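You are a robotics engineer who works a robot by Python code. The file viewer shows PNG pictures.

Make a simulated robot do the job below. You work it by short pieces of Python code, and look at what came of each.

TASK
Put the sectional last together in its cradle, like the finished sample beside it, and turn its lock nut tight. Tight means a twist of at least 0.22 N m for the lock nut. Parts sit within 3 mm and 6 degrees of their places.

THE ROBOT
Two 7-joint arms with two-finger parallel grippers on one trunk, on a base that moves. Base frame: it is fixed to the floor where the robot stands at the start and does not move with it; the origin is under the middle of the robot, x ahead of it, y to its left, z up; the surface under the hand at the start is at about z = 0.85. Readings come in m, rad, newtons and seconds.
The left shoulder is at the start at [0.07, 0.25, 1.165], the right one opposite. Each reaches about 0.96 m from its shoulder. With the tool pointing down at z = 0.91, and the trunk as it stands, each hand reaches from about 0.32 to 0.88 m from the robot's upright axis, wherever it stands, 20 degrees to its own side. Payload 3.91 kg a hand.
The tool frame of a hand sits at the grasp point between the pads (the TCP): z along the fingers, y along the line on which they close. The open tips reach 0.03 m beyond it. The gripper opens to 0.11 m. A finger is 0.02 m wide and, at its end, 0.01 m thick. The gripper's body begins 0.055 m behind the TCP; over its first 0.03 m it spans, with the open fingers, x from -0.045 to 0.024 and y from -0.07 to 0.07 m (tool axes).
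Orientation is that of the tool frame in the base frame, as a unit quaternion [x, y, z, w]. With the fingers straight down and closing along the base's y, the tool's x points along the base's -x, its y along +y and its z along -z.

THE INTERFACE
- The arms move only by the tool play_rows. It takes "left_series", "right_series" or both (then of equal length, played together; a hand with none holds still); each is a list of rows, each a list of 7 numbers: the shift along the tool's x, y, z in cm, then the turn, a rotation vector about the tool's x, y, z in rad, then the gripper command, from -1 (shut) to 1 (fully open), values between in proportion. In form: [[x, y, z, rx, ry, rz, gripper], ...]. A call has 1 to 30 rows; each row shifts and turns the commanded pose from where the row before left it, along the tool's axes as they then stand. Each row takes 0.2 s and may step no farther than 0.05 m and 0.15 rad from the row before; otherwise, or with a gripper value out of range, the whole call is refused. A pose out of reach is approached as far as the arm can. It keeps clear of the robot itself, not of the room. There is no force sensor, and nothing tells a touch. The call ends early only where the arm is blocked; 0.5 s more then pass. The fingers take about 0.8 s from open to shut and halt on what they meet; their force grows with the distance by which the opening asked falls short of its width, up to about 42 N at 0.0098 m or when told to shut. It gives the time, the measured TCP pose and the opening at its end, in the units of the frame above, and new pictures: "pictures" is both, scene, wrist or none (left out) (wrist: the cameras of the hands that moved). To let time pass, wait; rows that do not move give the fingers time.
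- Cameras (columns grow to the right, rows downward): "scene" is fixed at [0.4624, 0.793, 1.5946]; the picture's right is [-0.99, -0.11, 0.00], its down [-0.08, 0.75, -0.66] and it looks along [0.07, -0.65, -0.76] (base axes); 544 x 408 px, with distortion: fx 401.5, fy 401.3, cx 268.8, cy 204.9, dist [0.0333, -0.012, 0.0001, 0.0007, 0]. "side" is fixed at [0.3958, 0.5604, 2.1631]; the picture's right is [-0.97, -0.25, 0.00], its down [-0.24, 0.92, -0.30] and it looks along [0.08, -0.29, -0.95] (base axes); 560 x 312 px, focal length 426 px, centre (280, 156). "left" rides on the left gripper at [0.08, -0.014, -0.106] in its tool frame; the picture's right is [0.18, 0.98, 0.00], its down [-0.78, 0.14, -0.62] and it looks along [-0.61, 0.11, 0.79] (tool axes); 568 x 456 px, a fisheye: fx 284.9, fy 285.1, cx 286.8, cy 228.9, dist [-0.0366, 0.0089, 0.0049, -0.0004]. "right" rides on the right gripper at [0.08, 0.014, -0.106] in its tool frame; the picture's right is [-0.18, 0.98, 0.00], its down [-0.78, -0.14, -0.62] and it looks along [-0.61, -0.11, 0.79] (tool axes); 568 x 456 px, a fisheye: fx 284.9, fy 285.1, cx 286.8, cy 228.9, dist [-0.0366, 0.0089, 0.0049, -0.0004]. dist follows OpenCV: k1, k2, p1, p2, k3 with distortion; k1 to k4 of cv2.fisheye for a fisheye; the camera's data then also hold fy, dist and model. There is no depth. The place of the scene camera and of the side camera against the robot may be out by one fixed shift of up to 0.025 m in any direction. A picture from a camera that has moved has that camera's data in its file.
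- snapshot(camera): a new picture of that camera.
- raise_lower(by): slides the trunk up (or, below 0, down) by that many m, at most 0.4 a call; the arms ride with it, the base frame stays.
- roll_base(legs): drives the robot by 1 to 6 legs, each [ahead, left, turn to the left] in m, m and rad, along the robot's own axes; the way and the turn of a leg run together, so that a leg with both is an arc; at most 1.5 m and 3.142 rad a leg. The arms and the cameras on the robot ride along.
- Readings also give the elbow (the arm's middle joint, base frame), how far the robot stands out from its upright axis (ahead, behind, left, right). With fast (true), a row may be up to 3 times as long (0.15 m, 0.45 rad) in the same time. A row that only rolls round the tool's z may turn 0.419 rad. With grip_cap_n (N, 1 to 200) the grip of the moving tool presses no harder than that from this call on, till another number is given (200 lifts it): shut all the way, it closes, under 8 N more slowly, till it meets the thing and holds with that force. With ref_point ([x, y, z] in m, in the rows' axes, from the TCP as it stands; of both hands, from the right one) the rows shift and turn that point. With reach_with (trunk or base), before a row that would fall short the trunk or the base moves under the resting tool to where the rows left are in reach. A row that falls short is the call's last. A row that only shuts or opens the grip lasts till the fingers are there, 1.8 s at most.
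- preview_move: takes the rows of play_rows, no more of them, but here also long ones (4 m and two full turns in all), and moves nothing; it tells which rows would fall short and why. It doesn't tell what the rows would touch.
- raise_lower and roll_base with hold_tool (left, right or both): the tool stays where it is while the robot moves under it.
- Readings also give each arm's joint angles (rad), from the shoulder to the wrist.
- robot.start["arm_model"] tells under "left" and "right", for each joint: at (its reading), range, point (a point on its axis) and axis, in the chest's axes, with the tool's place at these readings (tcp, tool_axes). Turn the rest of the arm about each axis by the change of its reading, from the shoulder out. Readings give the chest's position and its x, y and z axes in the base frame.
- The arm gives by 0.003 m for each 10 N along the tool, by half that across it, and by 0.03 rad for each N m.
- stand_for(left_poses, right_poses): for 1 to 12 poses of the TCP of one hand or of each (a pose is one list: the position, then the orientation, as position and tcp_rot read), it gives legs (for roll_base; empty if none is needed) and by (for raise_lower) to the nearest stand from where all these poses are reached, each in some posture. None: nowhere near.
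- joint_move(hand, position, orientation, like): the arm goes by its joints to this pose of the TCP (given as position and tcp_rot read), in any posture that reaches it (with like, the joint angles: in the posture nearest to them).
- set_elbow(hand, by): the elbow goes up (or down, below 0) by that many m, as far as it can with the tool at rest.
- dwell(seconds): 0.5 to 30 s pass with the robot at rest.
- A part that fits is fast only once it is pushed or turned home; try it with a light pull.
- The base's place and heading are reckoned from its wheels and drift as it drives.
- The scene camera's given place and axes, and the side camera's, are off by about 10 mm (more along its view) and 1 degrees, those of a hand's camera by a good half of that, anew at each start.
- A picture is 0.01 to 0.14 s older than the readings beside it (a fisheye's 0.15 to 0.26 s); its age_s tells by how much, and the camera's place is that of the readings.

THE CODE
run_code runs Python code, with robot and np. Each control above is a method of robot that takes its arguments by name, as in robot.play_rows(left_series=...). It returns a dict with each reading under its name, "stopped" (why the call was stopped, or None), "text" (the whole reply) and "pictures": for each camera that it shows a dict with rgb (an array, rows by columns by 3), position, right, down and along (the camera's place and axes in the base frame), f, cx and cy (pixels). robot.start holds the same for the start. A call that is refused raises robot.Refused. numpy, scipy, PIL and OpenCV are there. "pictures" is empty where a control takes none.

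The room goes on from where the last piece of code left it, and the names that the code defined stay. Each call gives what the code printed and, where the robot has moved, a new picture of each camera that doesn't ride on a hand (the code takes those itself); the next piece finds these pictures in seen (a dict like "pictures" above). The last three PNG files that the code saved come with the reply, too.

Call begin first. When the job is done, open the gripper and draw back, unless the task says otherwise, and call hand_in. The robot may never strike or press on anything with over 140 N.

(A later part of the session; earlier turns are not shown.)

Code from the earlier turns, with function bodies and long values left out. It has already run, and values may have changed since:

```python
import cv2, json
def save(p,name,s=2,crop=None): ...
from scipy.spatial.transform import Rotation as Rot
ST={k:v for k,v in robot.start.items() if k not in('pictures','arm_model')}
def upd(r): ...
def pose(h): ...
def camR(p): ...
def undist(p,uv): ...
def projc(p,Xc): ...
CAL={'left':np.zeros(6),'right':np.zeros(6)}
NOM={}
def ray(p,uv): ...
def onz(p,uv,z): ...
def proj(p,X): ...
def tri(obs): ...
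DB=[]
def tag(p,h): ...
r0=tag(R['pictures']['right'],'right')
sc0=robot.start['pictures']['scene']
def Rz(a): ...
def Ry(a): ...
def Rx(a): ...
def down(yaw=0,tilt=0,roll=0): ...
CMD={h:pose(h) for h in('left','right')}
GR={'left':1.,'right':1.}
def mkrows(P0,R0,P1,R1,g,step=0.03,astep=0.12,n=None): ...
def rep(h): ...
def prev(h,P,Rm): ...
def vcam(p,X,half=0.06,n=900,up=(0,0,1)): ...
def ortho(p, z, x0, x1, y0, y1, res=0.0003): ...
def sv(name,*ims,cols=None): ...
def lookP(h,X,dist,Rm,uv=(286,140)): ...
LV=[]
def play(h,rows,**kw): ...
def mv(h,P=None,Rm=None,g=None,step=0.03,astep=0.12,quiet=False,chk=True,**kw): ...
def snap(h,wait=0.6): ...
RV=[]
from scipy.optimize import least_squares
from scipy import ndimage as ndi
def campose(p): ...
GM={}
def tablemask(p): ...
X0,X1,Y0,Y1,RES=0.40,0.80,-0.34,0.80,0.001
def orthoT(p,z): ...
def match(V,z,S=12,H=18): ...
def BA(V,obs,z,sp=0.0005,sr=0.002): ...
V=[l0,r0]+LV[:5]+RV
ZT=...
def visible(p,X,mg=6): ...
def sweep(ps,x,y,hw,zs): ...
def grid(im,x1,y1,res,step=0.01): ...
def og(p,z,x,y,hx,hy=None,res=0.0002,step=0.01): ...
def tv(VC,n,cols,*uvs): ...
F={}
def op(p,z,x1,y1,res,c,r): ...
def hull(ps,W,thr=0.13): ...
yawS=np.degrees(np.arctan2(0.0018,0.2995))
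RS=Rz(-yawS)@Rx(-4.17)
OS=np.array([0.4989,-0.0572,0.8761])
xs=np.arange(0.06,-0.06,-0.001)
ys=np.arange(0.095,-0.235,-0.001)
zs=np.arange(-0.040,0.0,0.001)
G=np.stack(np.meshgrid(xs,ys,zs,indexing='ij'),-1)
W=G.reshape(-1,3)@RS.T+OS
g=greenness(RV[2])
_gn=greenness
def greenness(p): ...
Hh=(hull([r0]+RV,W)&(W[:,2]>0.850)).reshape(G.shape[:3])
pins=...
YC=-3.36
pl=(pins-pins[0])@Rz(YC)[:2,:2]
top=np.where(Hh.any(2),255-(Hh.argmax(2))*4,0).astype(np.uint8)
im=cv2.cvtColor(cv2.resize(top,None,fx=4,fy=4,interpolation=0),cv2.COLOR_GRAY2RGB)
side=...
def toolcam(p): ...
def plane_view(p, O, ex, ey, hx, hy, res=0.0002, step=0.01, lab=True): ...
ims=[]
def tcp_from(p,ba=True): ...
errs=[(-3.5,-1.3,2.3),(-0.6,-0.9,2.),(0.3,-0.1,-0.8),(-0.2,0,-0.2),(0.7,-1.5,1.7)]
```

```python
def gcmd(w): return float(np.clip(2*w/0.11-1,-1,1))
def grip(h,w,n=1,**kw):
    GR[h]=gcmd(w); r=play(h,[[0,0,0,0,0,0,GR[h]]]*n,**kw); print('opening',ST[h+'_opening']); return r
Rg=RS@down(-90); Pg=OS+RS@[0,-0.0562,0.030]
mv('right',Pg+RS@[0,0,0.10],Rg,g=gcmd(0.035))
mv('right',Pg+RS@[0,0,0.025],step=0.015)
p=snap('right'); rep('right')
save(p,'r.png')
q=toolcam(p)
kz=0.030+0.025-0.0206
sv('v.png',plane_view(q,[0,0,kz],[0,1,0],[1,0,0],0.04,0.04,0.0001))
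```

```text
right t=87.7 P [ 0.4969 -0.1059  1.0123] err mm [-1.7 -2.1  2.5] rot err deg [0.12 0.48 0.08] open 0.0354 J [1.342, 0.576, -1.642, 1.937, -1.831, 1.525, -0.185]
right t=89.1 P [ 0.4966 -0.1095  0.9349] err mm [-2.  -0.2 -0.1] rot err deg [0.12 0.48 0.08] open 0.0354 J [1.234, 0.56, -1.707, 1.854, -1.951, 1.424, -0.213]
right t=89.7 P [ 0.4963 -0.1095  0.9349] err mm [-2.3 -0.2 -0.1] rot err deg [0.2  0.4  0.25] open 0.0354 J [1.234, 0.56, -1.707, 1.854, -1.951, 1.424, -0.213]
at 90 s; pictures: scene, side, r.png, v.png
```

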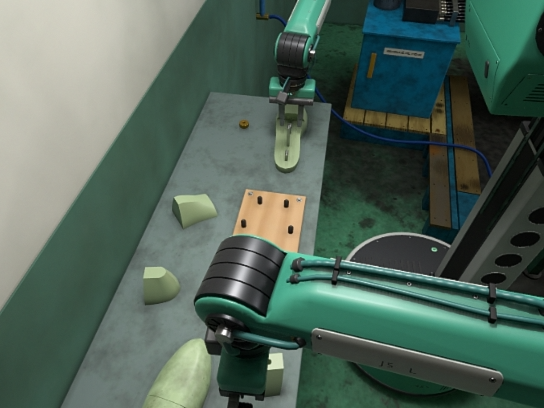

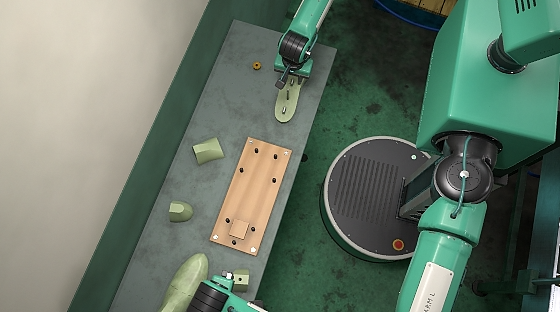

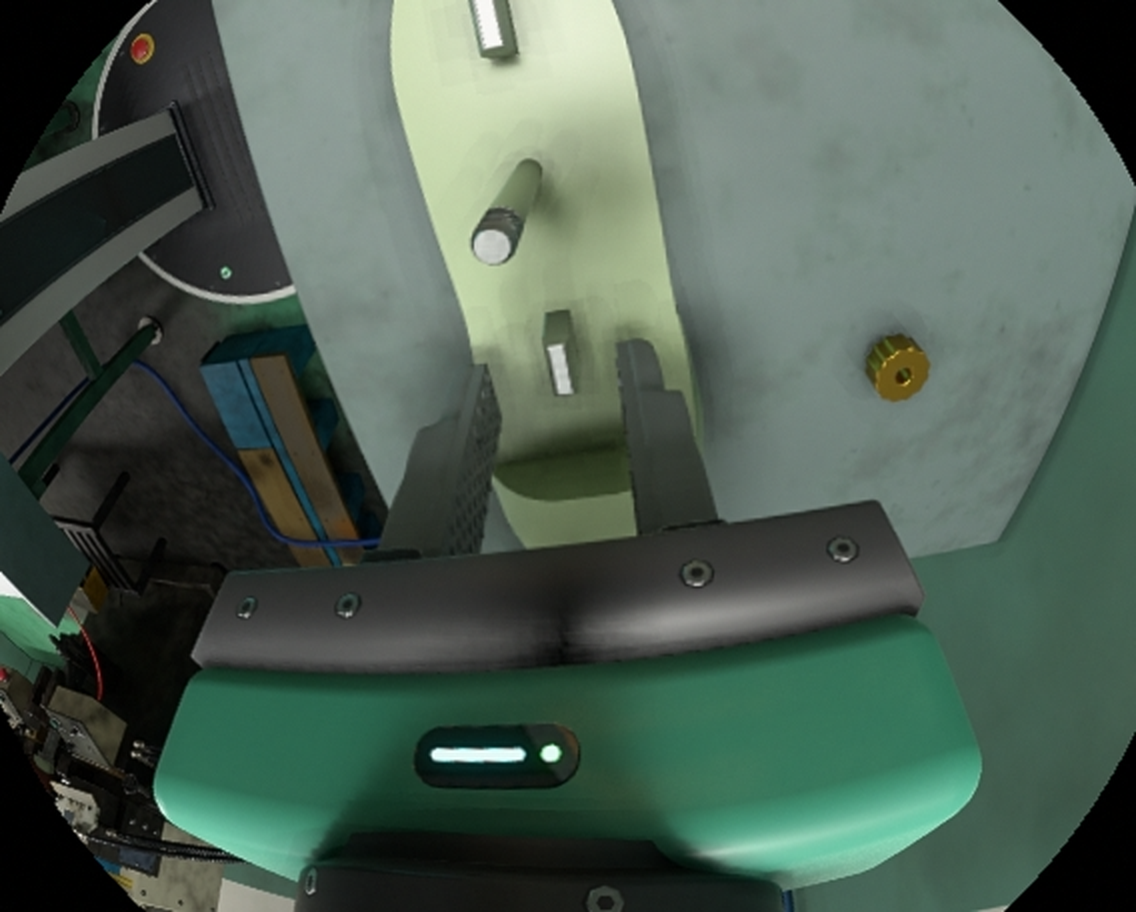

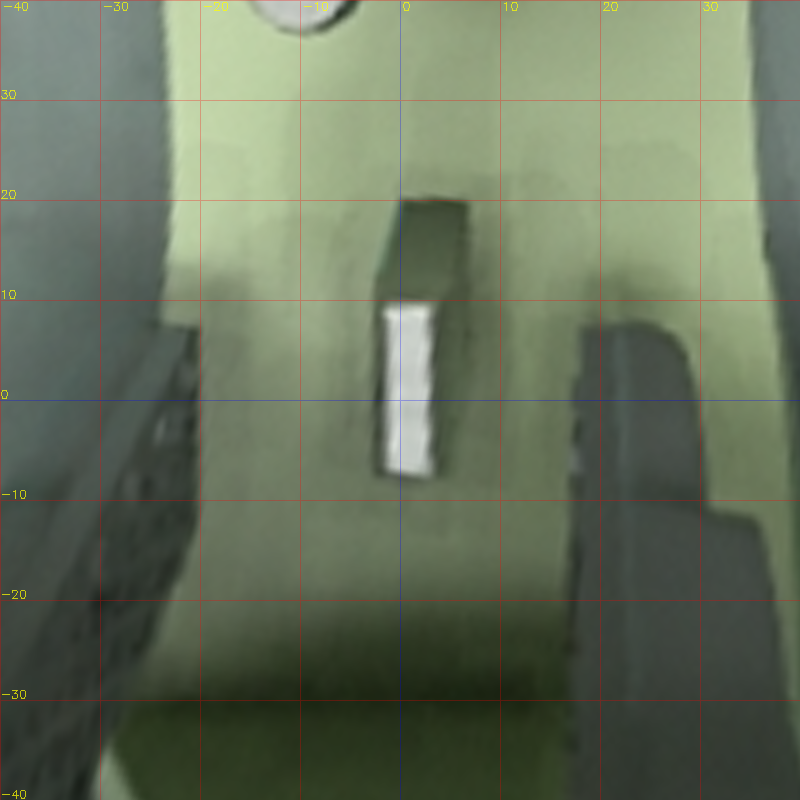

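```python
mv('right',Pg+Rg@[0,0.001,0],step=0.008)
grip('right',0.0)
pa=snap('right'); rep('right')
Pa,Ra=CMD['right']
mv('right',Pa+[0,0,0.025],step=0.005)
pb=snap('right'); rep('right')
sv('v.png',pa,pb)
sv('o.png',*[plane_view(toolcam(p),[0.05,0,0.030],[0,1,0],[1,0,0],0.05,0.09,0.0002) for p in(pa,pb)])
```

```text
right t=90.9 P [ 0.498  -0.1116  0.9109] err mm [-1.6 -0.5  0.8] rot err deg [0.2  0.4  0.25] open 0.0354 J [1.201, 0.552, -1.724, 1.817, -1.984, 1.391, -0.225]
opening 0.0079
right t=92.5 P [ 0.4982 -0.1117  0.9111] err mm [-1.4 -0.6  1. ] rot err deg [ 0.12  0.14 -0.15] open 0.0079 J [1.201, 0.55, -1.723, 1.817, -1.986, 1.393, -0.218]
right t=93.9 P [ 0.499  -0.1109  0.9353] err mm [-0.6  0.2  0.2] rot err deg [ 0.2   0.38 -0.32] open 0.0079 J [1.234, 0.564, -1.702, 1.854, -1.951, 1.429, -0.211]
right t=94.5 P [ 0.4989 -0.1108  0.9351] err mm [-0.7  0.3 -0. ] rot err deg [ 0.2   0.38 -0.32] open 0.0079 J [1.232, 0.564, -1.702, 1.854, -1.951, 1.429, -0.211]
at 95 s; pictures: scene, side, v.png, o.png
```

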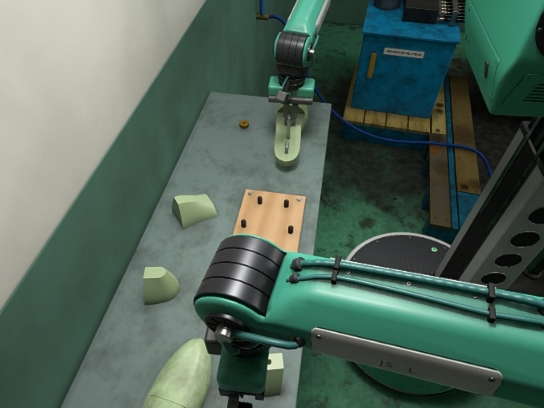

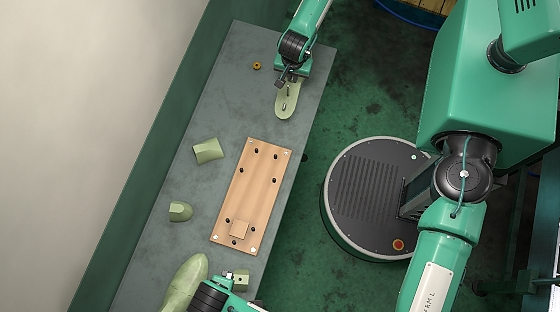

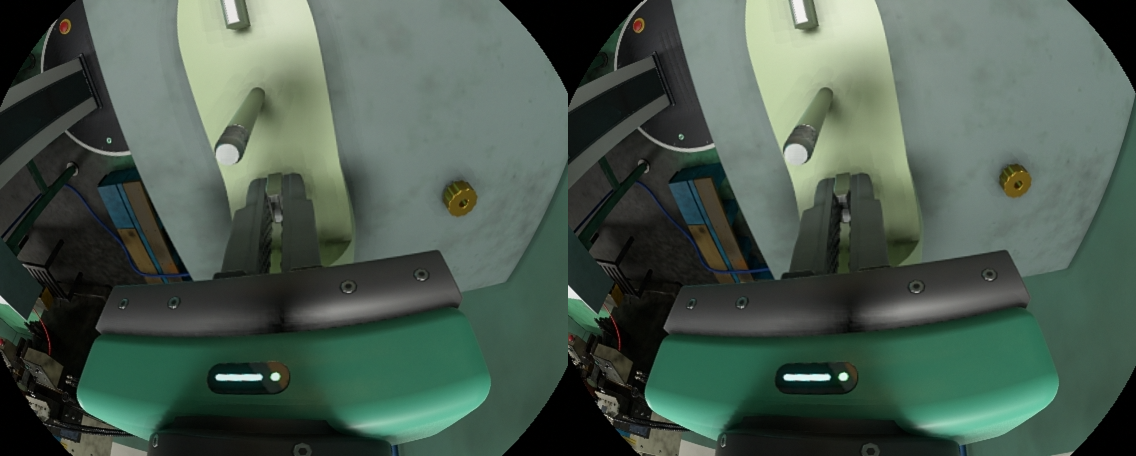

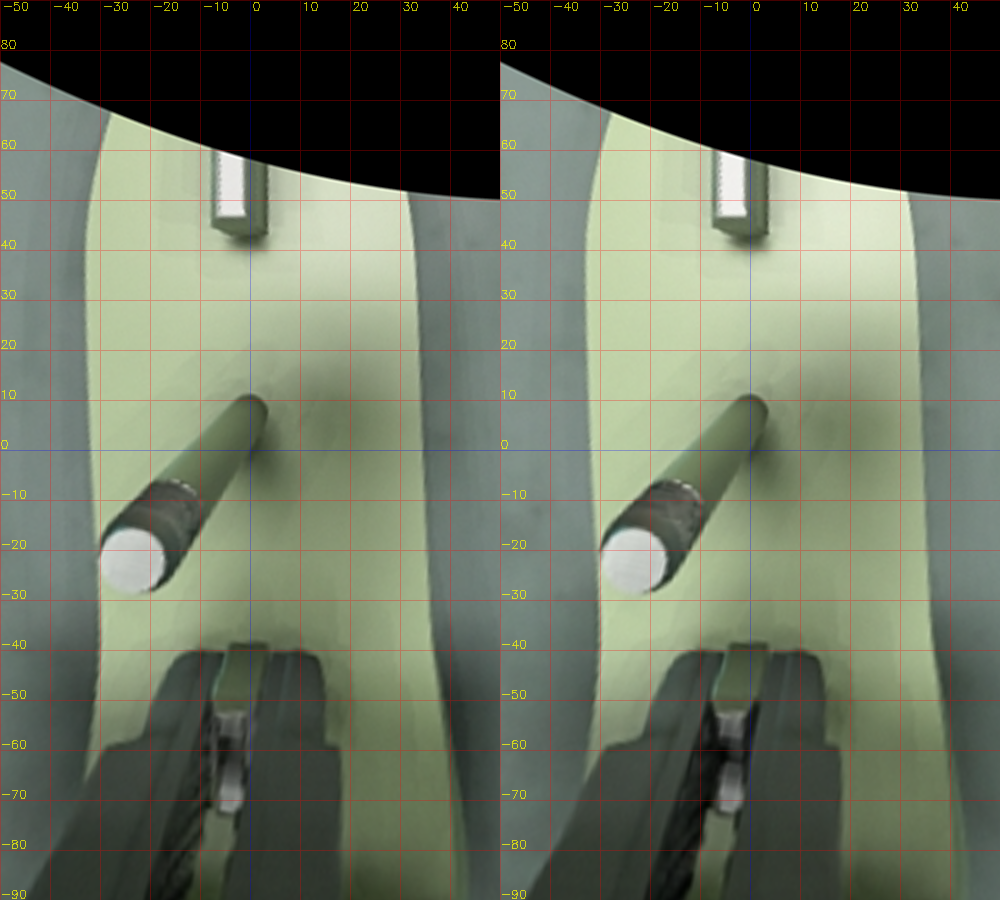

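```python
RC=Rz(YC); OC=np.r_[pins[0],0.897]+RC@[0.0003,-0.0905,0]; print(OC)
Rp=RC@down(-90); Pp=OC+RC@[0.0003,-0.0575,0.030]
mv('right',[0.50,-0.10,0.985],Rp,step=0.012,astep=0.03)
def prev2(h,*tg):
    P0,R0=CMD[h]; rows=[]
    for P,Rm in tg:
        rows+=mkrows(P0,R0,np.array(P,float),Rm,GR[h],0.045,0.14); P0,R0=np.array(P,float),Rm
    print(len(rows),robot.preview_move(**{h+'_series':rows[:30]})['text'])
prev2('right',(Pp+[0,0,0.055],Rp),(Pp,Rp))
```

```text
[0.5303 0.3476 0.897 ]
right t=96.0 P [ 0.4993 -0.1005  0.9859] err mm [-0.7 -0.5  0.9] rot err deg [ 0.01  0.32 -0.04] open 0.0079 J [1.276, 0.586, -1.627, 1.916, -1.876, 1.452, -0.157]
11 right hand would fall short: row 9, 10, 11 (row 9: the arm would meet the robot's body; short by 0.014 m and 0.0 rad; no clear posture reaches the last pose from here; it does with the base 0.071 m ahead and 0.071 to the left; it does with the tool turned by [0.262, -0.017, 0.0] rad about the base axes; with reach_with the robot looks for a place from which the rows are in reach)
at 96 s; pictures: scene, side
```

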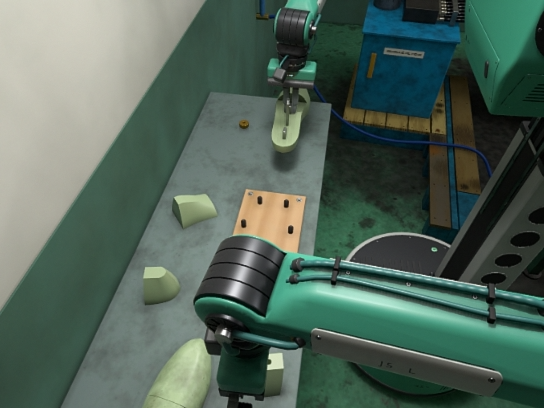

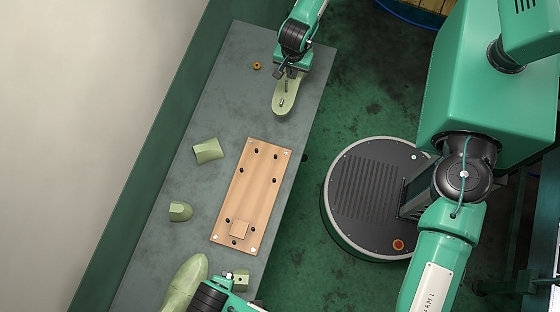

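```python
OT=[orthoT(p,ZT) for p in V]; MX,MY=OT[0][3:]
wsum=sum(o[1]/o[2]**3 for o in OT); MOS=(sum(o[0]*o[1]/o[2]**3 for o in OT)/(wsum+1e-9)).astype(np.float32); MOK=wsum>0
def locobs(p,S=5,H=15,thr=0.6):
    im,m,fp,X,Y=orthoT(p,ZT); W=[];U=[]
    for i in range(H+S,X.shape[0]-H-S,12):
        for j in range(H+S,X.shape[1]-H-S,12):
            if m[i-H:i+H+1,j-H:j+H+1].mean()<0.97 or MOK[i-H:i+H+1,j-H:j+H+1].mean()<0.97: continue
            c=cv2.matchTemplate(MOS[i-H-S:i+H+S+1,j-H-S:j+H+S+1],im[i-H:i+H+1,j-H:j+H+1],cv2.TM_CCOEFF_NORMED)
            a,b=np.unravel_index(c.argmax(),c.shape)
            if c[a,b]<thr or min(a,b)==0 or max(a,b)==2*S: continue
            da=0.5*(c[a-1,b]-c[a+1,b])/(c[a-1,b]-2*c[a,b]+c[a+1,b]); db=0.5*(c[a,b-1]-c[a,b+1])/(c[a,b-1]-2*c[a,b]+c[a,b+1])
            W.append([X[i,j]-(a+da-S)*RES,Y[i,j]-(b+db-S)*RES]); U.append([X[i,j],Y[i,j],ZT])
    if not W: return np.zeros((0,2)),np.zeros((0,2))
    return np.array(W),proj(p,np.array(U))
def loc(p,S=5,sp=0.001,sr=0.003,quiet=False):
    p['d']=np.zeros(6)
    for s_ in(S,4):
        W,uv=locobs(p,s_)
        if len(W)<4: print('loc: few matches',len(W)); return
        def f(x):
            p['d']=x; e=(onz(p,uv,ZT)[:,:2]-W).ravel()/0.0005
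            return np.r_[np.sign(e)*np.sqrt(2*(np.sqrt(1+e**2)-1)),x/([sp]*3+[sr]*3)]
        s=least_squares(f,p['d'],x_scale=0.001); r=f(s.x)
    P,Rt=tcp_from(p)
    if not quiet:
        Pc,Rc=p.get('cmd',(p['P'],p['R']))
        print('loc',p['hand'],p['id'],'n',len(W),'rms %.2f'%(r[:-6].std()*.5),'TCP',P,'vs cmd mm',np.round((P-Pc)*1000,1),'deg',np.round(np.degrees(Rot.from_matrix(Rt@Rc.T).as_rotvec()),2))
    return P,Rt
WT=[np.eye(3),np.zeros(3)]   # reading frame -> my world
def pose(h): return WT[0]@np.array(ST[h+'_position'],float)+WT[1], WT[0]@Rot.from_quat(ST[h+'_tcp_rot']).as_matrix()
def tag(p,h):
    p=dict(p); p['hand']=h; p['position']=WT[0]@p['position']+WT[1]
    for k in('right','down','along'): p[k]=WT[0]@p[k]
    p['P'],p['R']=pose(h); p['cmd']=CMD[h]; p['open']=ST[h+'_opening']; p['id']=len(DB); DB.append(p); return p
mv('left',[0.50,0.36,1.12],down(0,5))
b0=np.array(ST['robot x, y, heading'])
r=upd(robot.roll_base(legs=[[0,0.28,0]])); print(r['text'])
for h in CMD: CMD[h]=pose(h)
pr=snap('right'); pl_=snap('left')
loc(pr,14,0.01,0.02); loc(pl_,14,0.01,0.02)
sv('v.png',pr,pl_)
```

```text
left t=98.3 P [0.4994 0.3555 1.1215] err mm [-0.6 -4.5  1.5] rot err deg [ 0.36 -0.07  0.33] open 0.1101 J [1.347, 1.164, -1.353, 1.99, 1.552, -1.677, 0.826]
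clock: 100.7
left_position: [0.4982, 0.6482, 1.1198]
left_tcp_rot: [-0.005, 0.999, -0.001, -0.044]
left_opening: 0.1101
left_joint angles: [1.346, 1.164, -1.353, 1.984, 1.555, -1.674, 0.82]
left_elbow: [0.2413, 0.9006, 1.297]
right_position: [0.5, 0.1921, 0.9855]
right_tcp_rot: [0.727, 0.687, -0.003, -0.002]
right_opening: 0.0001
right_joint angles: [1.272, 0.585, -1.628, 1.913, -1.88, 1.449, -0.157]
right_elbow: [0.4033, -0.1634, 1.2298]
trunk travel left (down, up): [-0.767, 0.173]
robot x, y, heading: [-0.0015, 0.2899, -0.001]
stands out: [0.575, 0.29, 0.689, 0.521]
chest position: [0.0033, 0.2918, 1.3314]
chest axes: [[1.0, 0.0025, -0.0036], [-0.0026, 1.0, -0.0017], [0.0036, 0.0017, 1.0]]
loc right 36 n 116 rms 0.24 TCP [0.5007 0.1928 0.988 ] vs cmd mm [0.7 0.7 2.5] deg [0.03 0.23 0.01]
loc left 37 n 208 rms 0.36 TCP [0.4977 0.6505 1.1208] vs cmd mm [-0.5  2.3  1. ] deg [ 0.1  -0.08 -0.02]
at 102 s; pictures: scene, side, v.png
```

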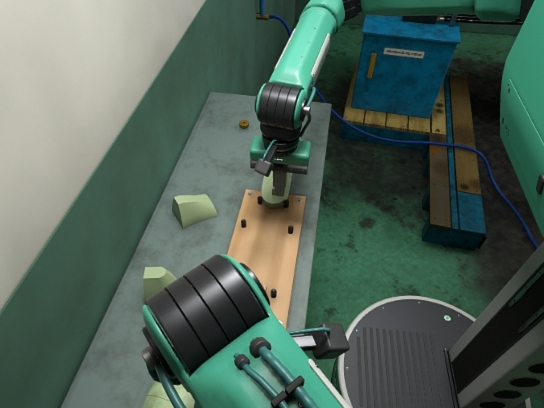

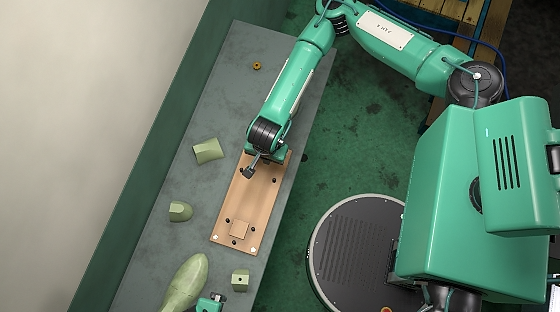

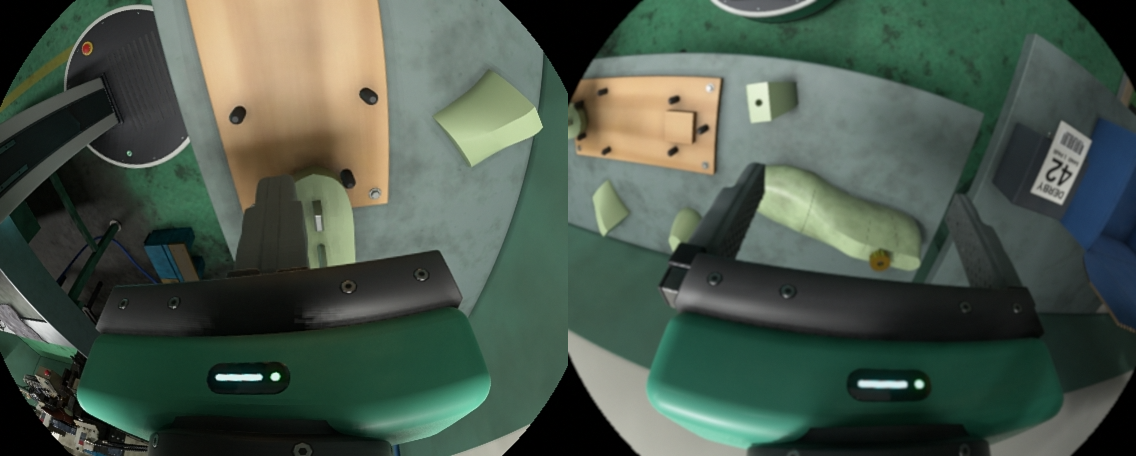

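```python
mv('right',[0.50,0.19,1.04],g=1.0)
NV=[]
for X,dist,yaw,tilt in (((0.50,0.04,0.88),0.28,0,10),((0.50,0.04,0.88),0.28,0,-25),((0.50,0.07,0.88),0.28,-80,0)):
    Rm=down(yaw,tilt); P=lookP('right',X,dist,Rm); print(P)
    mv('right',P,Rm); p=snap('right'); loc(p); NV.append(p)
save(NV[0],'r.png');save(NV[1],'r2.png');save(NV[2],'r3.png')
```

```text
right t=103.3 P [0.5007 0.1897 1.0405] err mm [ 0.7 -0.3  0.5] rot err deg [-0.08 -0.08 -0.16] open 0.1097 J [1.344, 0.6, -1.573, 1.96, -1.791, 1.524, -0.145]
[0.5131 0.044  1.0371]
right t=106.7 P [0.5121 0.0438 1.0368] err mm [-1.  -0.2 -0.3] rot err deg [ 0.33 -0.02 -0.14] open 0.1097 J [1.386, 0.899, -1.604, 1.899, -1.592, 1.524, -2.135]
loc right 38 n 208 rms 0.35 TCP [0.514  0.0447 1.0384] vs cmd mm [0.9 0.7 1.2] deg [ 0.3  -0.02 -0.16]
[0.4206 0.044  1.0162]
right t=109.0 P [0.4212 0.0445 1.0162] err mm [ 0.6  0.5 -0. ] rot err deg [-0.01 -0.29 -0.47] open 0.1097 J [1.23, 1.115, -1.733, 2.45, -2.482, 1.34, -1.653]
loc right 39 n 120 rms 0.37 TCP [0.4204 0.0451 1.0161] vs cmd mm [-0.3  1.1 -0.1] deg [-0.   -0.16 -0.19]
[0.5014 0.0849 1.037 ]
right t=112.6 P [0.4995 0.0842 1.0352] err mm [-1.9 -0.7 -1.8] rot err deg [ 0.06  0.25 -0.34] open 0.1097 J [1.201, 0.853, -1.408, 2.032, -1.84, 1.569, -0.578]
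loc right 40 n 167 rms 0.33 TCP [0.501  0.0853 1.0364] vs cmd mm [-0.4  0.5 -0.6] deg [ 0.17  0.01 -0.15]
at 113 s; pictures: scene, side, r.png, r2.png, r3.png
```

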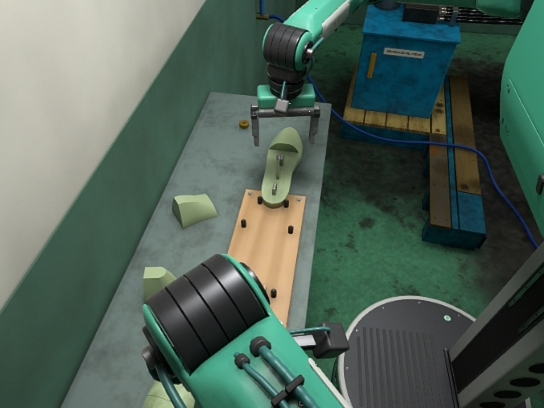

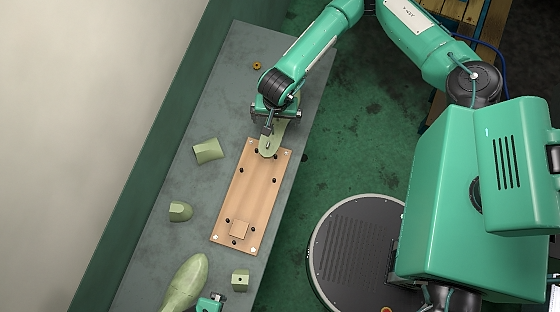

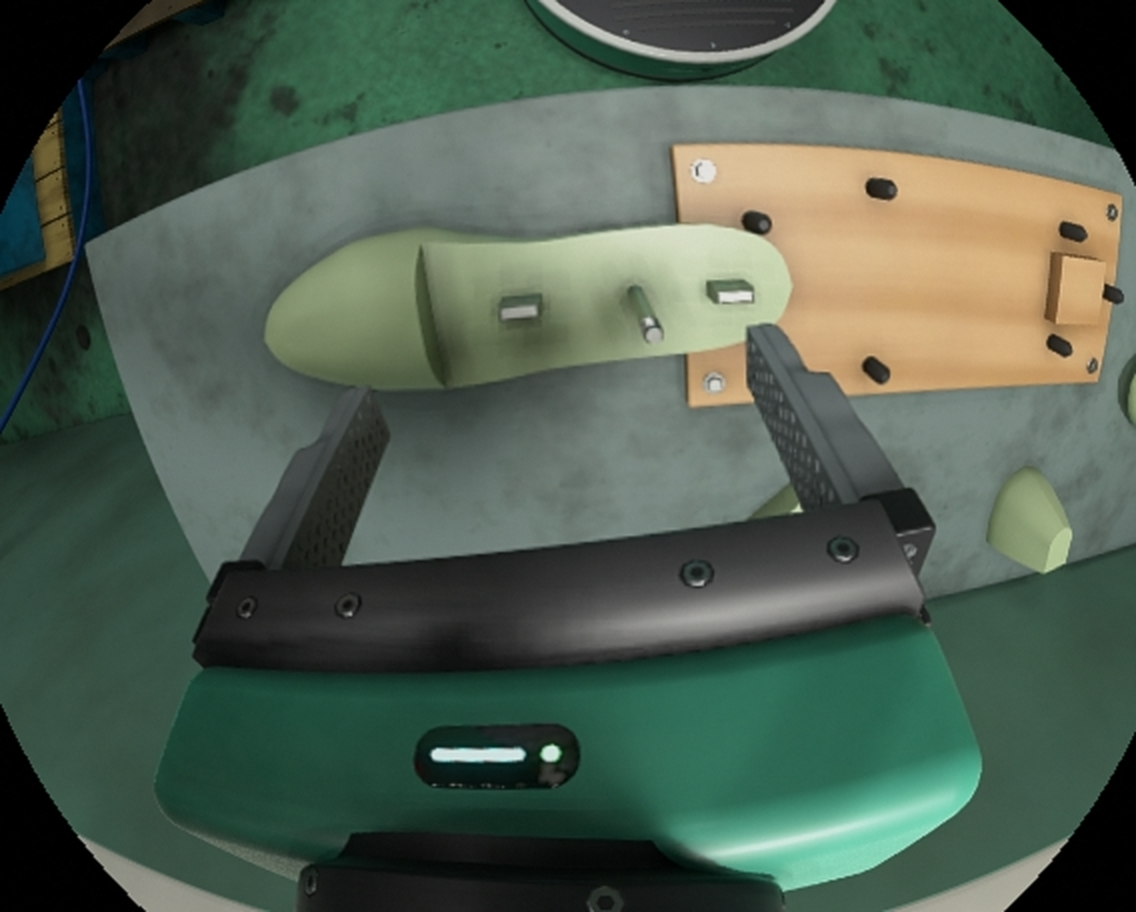

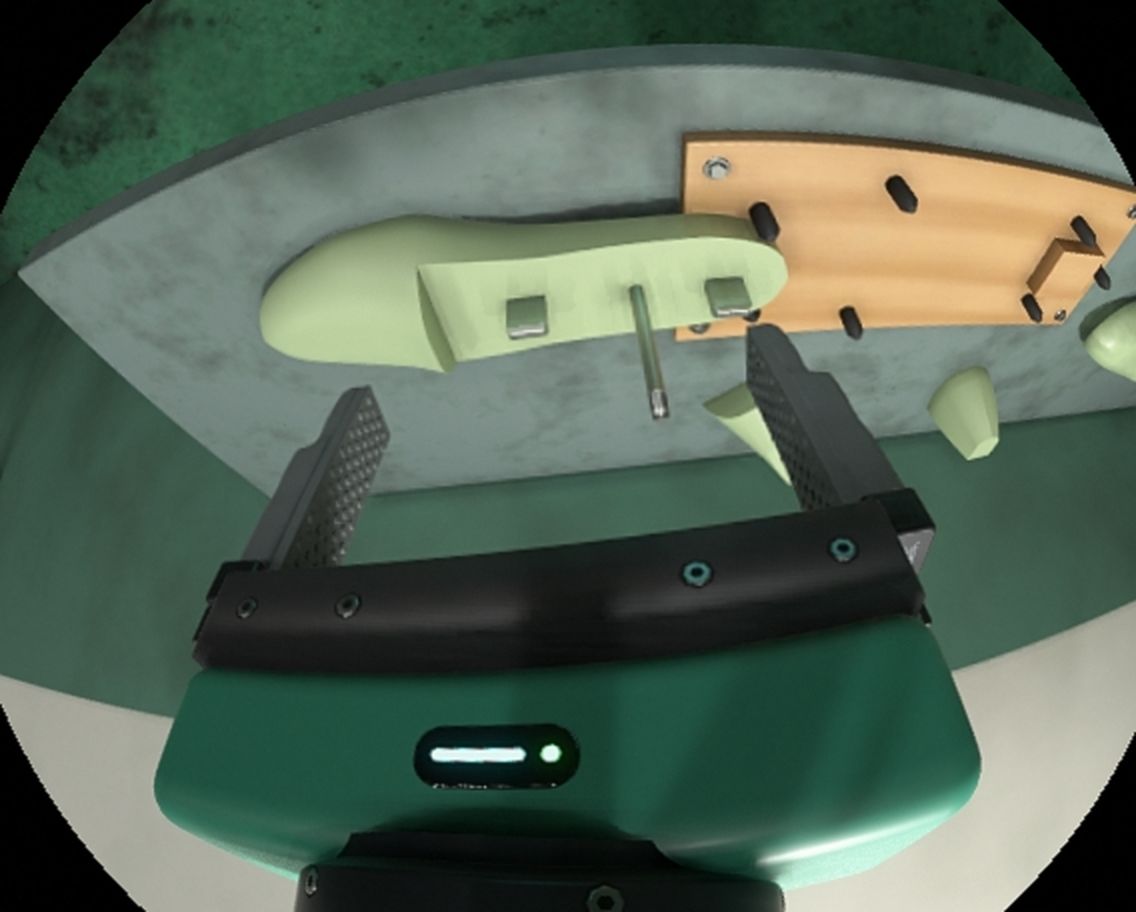

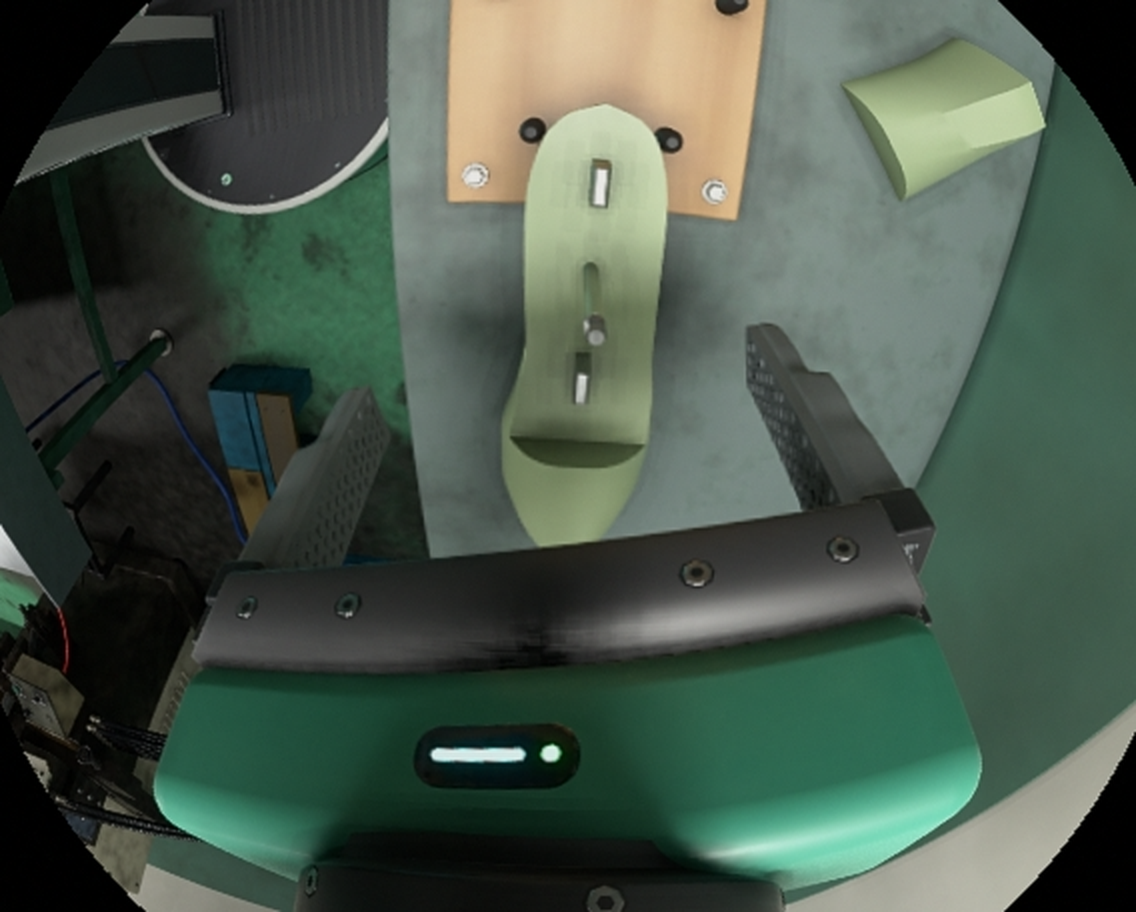

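```python
pa['cmd']=(Pa,Ra); pb['cmd']=(Pa+[0,0,0.025],Ra); DB[33]['cmd']=(Pg+RS@[0,0,0.025],Rg)
for p in(DB[33],pa,pb): loc(p)
VC=[vcam(p,[0.51,0.06,0.90],0.12,1000,up=(1,0,0.5)) for p in NV]
sv('v.png',*[v['rgb'][200:800] for v in VC],cols=1)
```

```text
loc right 33 n 200 rms 0.30 TCP [ 0.4977 -0.111   0.9352] vs cmd mm [-0.9 -1.7  0.1] deg [0.34 0.36 0.12]
loc right 34 n 173 rms 0.24 TCP [ 0.4989 -0.112   0.9113] vs cmd mm [-0.7 -0.9  1.2] deg [ 0.29  0.19 -0.25]
loc right 35 n 188 rms 0.28 TCP [ 0.4993 -0.1124  0.9365] vs cmd mm [-0.2 -1.4  1.4] deg [ 0.28  0.39 -0.29]
at 113 s; pictures: v.png
```

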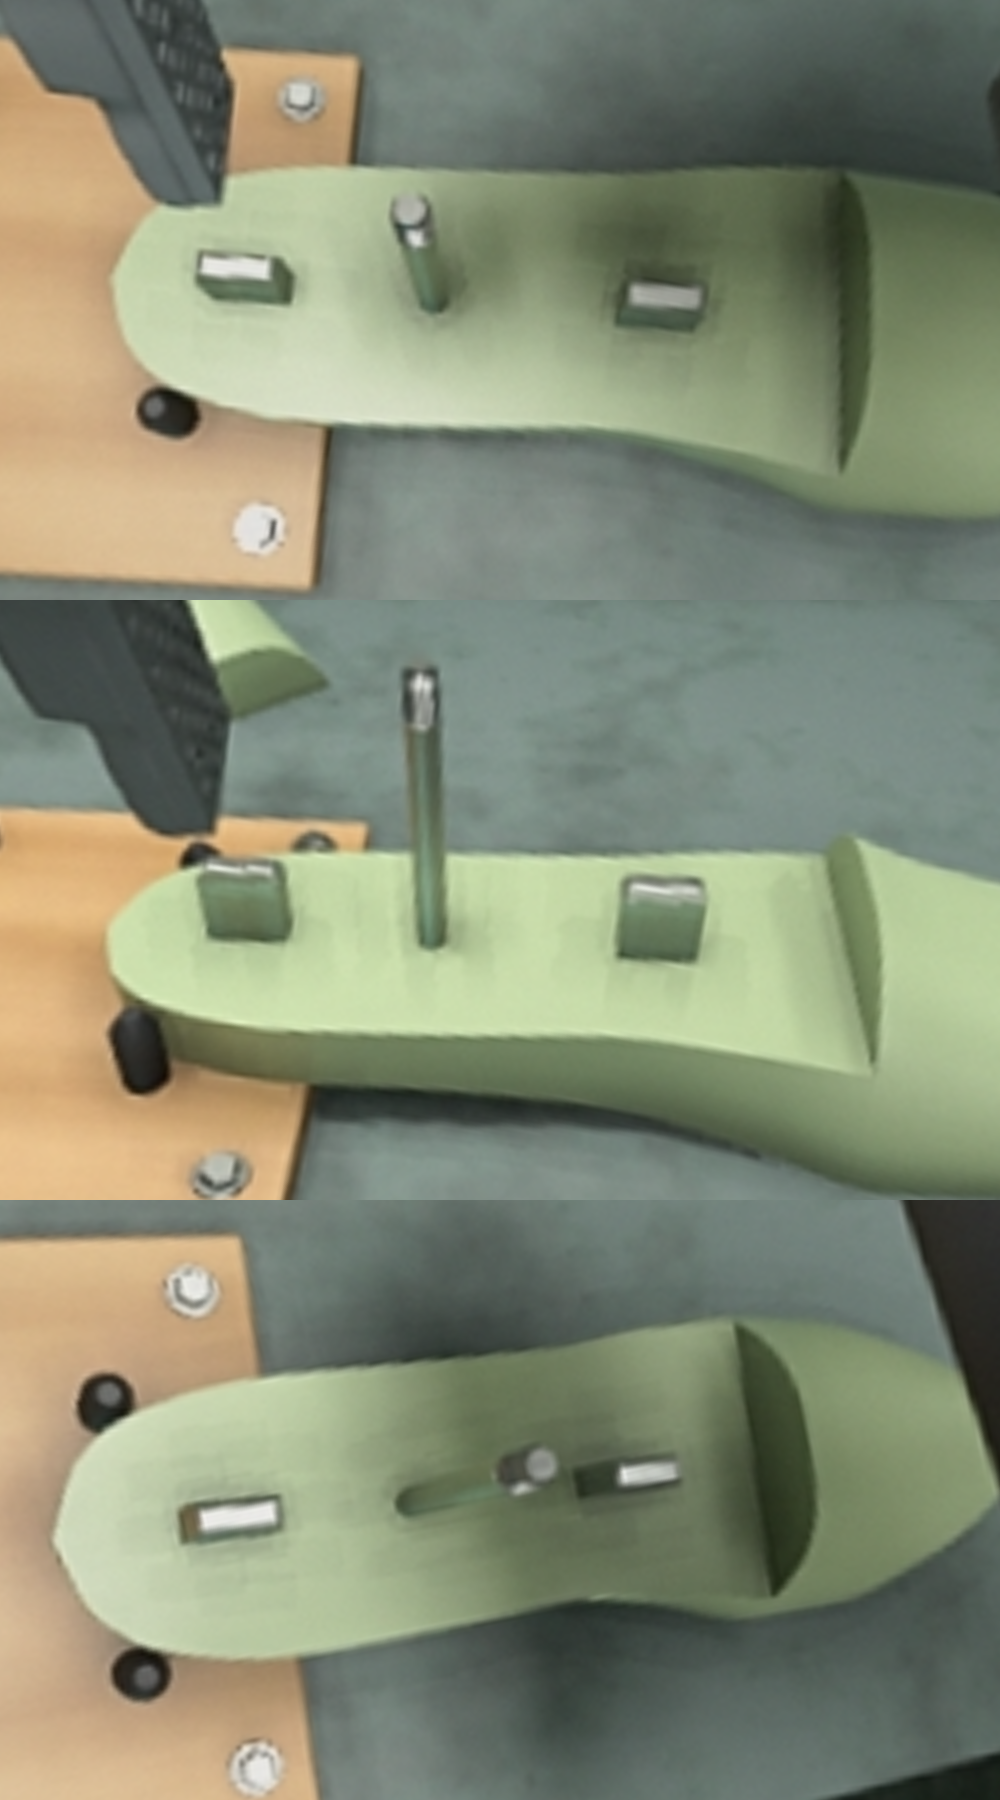

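```python
def tv2(*uvs):
    X,e=tri([(VC[int(v//600)],np.array([u,v%600+200.])) for u,v in uvs]); print(X,np.abs(e).max()); return X
Wp=np.array([tv2((410,210),(421,668),(540,1465)),tv2((235,267),(243,869),(238,1516)),tv2((664,295),(664,889),(647,1472)),tv2((111,283),(106,940),(53,1540)),tv2((840,472),(874,1072),(774,1595)),tv2((433,300),(431,939),(411,1501))])
SM=np.array([F['studtop'][0],F['keyH'][0],F['keyF'][0],F['heeltip'][0],F['cornerNear'][0],F['studbase'][0]]); SM=(SM-OS)@RS; print(SM*1000)
def kabsch(A,B):
    r,_=Rot.align_vectors(B-B.mean(0),A-A.mean(0)); Rm=r.as_matrix(); t=B.mean(0)-Rm@A.mean(0)
    print('res mm',np.round(np.linalg.norm(A@Rm.T+t-B,axis=1)*1000,1),'t',t,'euler zyx',np.round(r.as_euler('ZYX',degrees=True),2)); return t,Rm
OS2,RS2=kabsch(SM,Wp)
# side profile, hull in w range
for u in (-0.06,-0.07,-0.08,-0.09,-0.10,-0.11,-0.12):
    j=int(round((0.095-u)*1000)); 
    print(u,[(int(zs[k]*1000),round(xs[Hh[:,j,k]].max()*1000),round(xs[Hh[:,j,k]].min()*1000)) for k in(10,15,20,25,30,35,39) if Hh[:,j,k].any()])
```

```text
[0.5138 0.0773 0.9604] 0.9
[0.5172 0.1225 0.9032] 1.9
[0.5099 0.0209 0.904 ] 1.0
[0.5196 0.1601 0.8779] 5.7
[ 0.4695 -0.0237  0.8849] 0.7
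[0.5138 0.0767 0.8837] 1.5
[[  -0.0614    0.0252   77.984 ]
 [  -0.1498   46.0832   20.5578]
 [  -0.029   -56.206    20.5357]
 [  -0.023    82.929     0.1546]
 [ -36.9269 -102.26      2.7326]
 [   0.1702    0.0057    0.0452]]
res mm [0.9 1.5 0.5 2.9 1.6 1.7] t [0.5139 0.0764 0.882 ] euler zyx [-4.04 -0.48 -1.01]
-0.06 [(-29, 39, -29), (-24, 39, -31), (-19, 40, -31), (-14, 41, -31), (-9, 41, -31), (-4, 41, -31), (0, 39, -31)]
-0.07 [(-29, 42, -32), (-24, 42, -33), (-19, 43, -33), (-14, 43, -33), (-9, 43, -33), (-4, 42, -33), (0, 40, -33)]
-0.08 [(-29, 45, -35), (-24, 45, -36), (-19, 45, -35), (-14, 44, -35), (-9, 44, -35), (-4, 43, -35), (0, 41, -35)]
-0.09 [(-29, 46, -38), (-24, 46, -39), (-19, 46, -38), (-14, 46, -38), (-9, 45, -38), (-4, 43, -38), (0, 41, -37)]
-0.1 [(-29, 48, -42), (-24, 48, -42), (-19, 48, -42), (-14, 47, -42), (-9, 45, -41), (-4, 43, -40), (0, 42, -39)]
-0.11 [(-29, 50, -44), (-24, 49, -44), (-19, 48, -44), (-14, 47, -44), (-9, 45, -42), (-4, 43, -40), (0, 42, -39)]
-0.12 [(-29, 49, -45), (-24, 49, -45), (-19, 48, -44), (-14, 46, -44), (-9, 44, -42), (-4, 43, -40), (0, 41, -39)]
at 113 s; pictures: none, as the robot has not moved
```

```python
OS2=np.array([0.5138,0.0767,0.8830]); RS2=Rz(-4.1)@Rx(-0.45)
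print((SM@RS2.T+OS2-Wp)*1000)
print('heel tip predicted t95,t96',proj(sc0,[[0.4995,0.0255,0.895],[0.508,0.040,0.955]]))
Rg=RS2@down(-90); Pg=OS2+RS2@[0.003,-0.088,-0.002]
mv('right',Pg+[0,0,0.09],Rg,g=1.0)
mv('right',Pg+[0,0,0.04],step=0.012)
mv('left',[0.60,0.42,1.02],down(-105,-30))
pl_=snap('left'); pr=snap('right'); loc(pl_); loc(pr)
save(pl_,'l.png'); save(pr,'r.png')
sv('v.png',vcam(pl_,Pg+[0,0.04,0.08],0.14,900))
```

```text
[[-0.0294  0.0835  0.6013]
 [-0.2463  0.3226  0.0062]
 [-0.0962 -0.0745  0.0117]
 [ 0.0912 -0.7117  4.5851]
 [ 0.1896  1.0238  1.6854]
 [ 0.2156 -0.0162 -0.6256]]
heel tip predicted t95,t96 [[287.6912 158.0226]
 [284.6083 143.4183]]
right t=114.5 P [ 0.5083 -0.0116  0.9711] err mm [-2.2 -0.3 -0.6] rot err deg [ 0.12 -0.02 -0.03] open 0.1097 J [1.079, 1.025, -1.415, 1.939, -1.911, 1.417, -0.574]
right t=116.1 P [ 0.5094 -0.0128  0.921 ] err mm [-1.1 -1.5 -0.7] rot err deg [ 0.12 -0.02 -0.03] open 0.1097 J [1.023, 0.991, -1.466, 1.871, -1.974, 1.328, -0.581]
left t=120.4 P [0.603  0.42   1.0196] err mm [ 3.   0.  -0.4] rot err deg [ 0.42 -0.03  0.02] open 0.1101 J [1.14, 0.679, -1.314, 1.573, 1.682, -1.271, -1.056]
loc left 41 n 138 rms 0.46 TCP [0.602  0.4217 1.0183] vs cmd mm [ 2.   1.7 -1.7] deg [0.33 0.04 0.07]
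loc right 42 n 206 rms 0.22 TCP [ 0.5104 -0.0121  0.9217] vs cmd mm [-0.1 -0.8 -0. ] deg [ 0.14 -0.02  0.11]
at 122 s; pictures: scene, side, l.png, r.png, v.png
```

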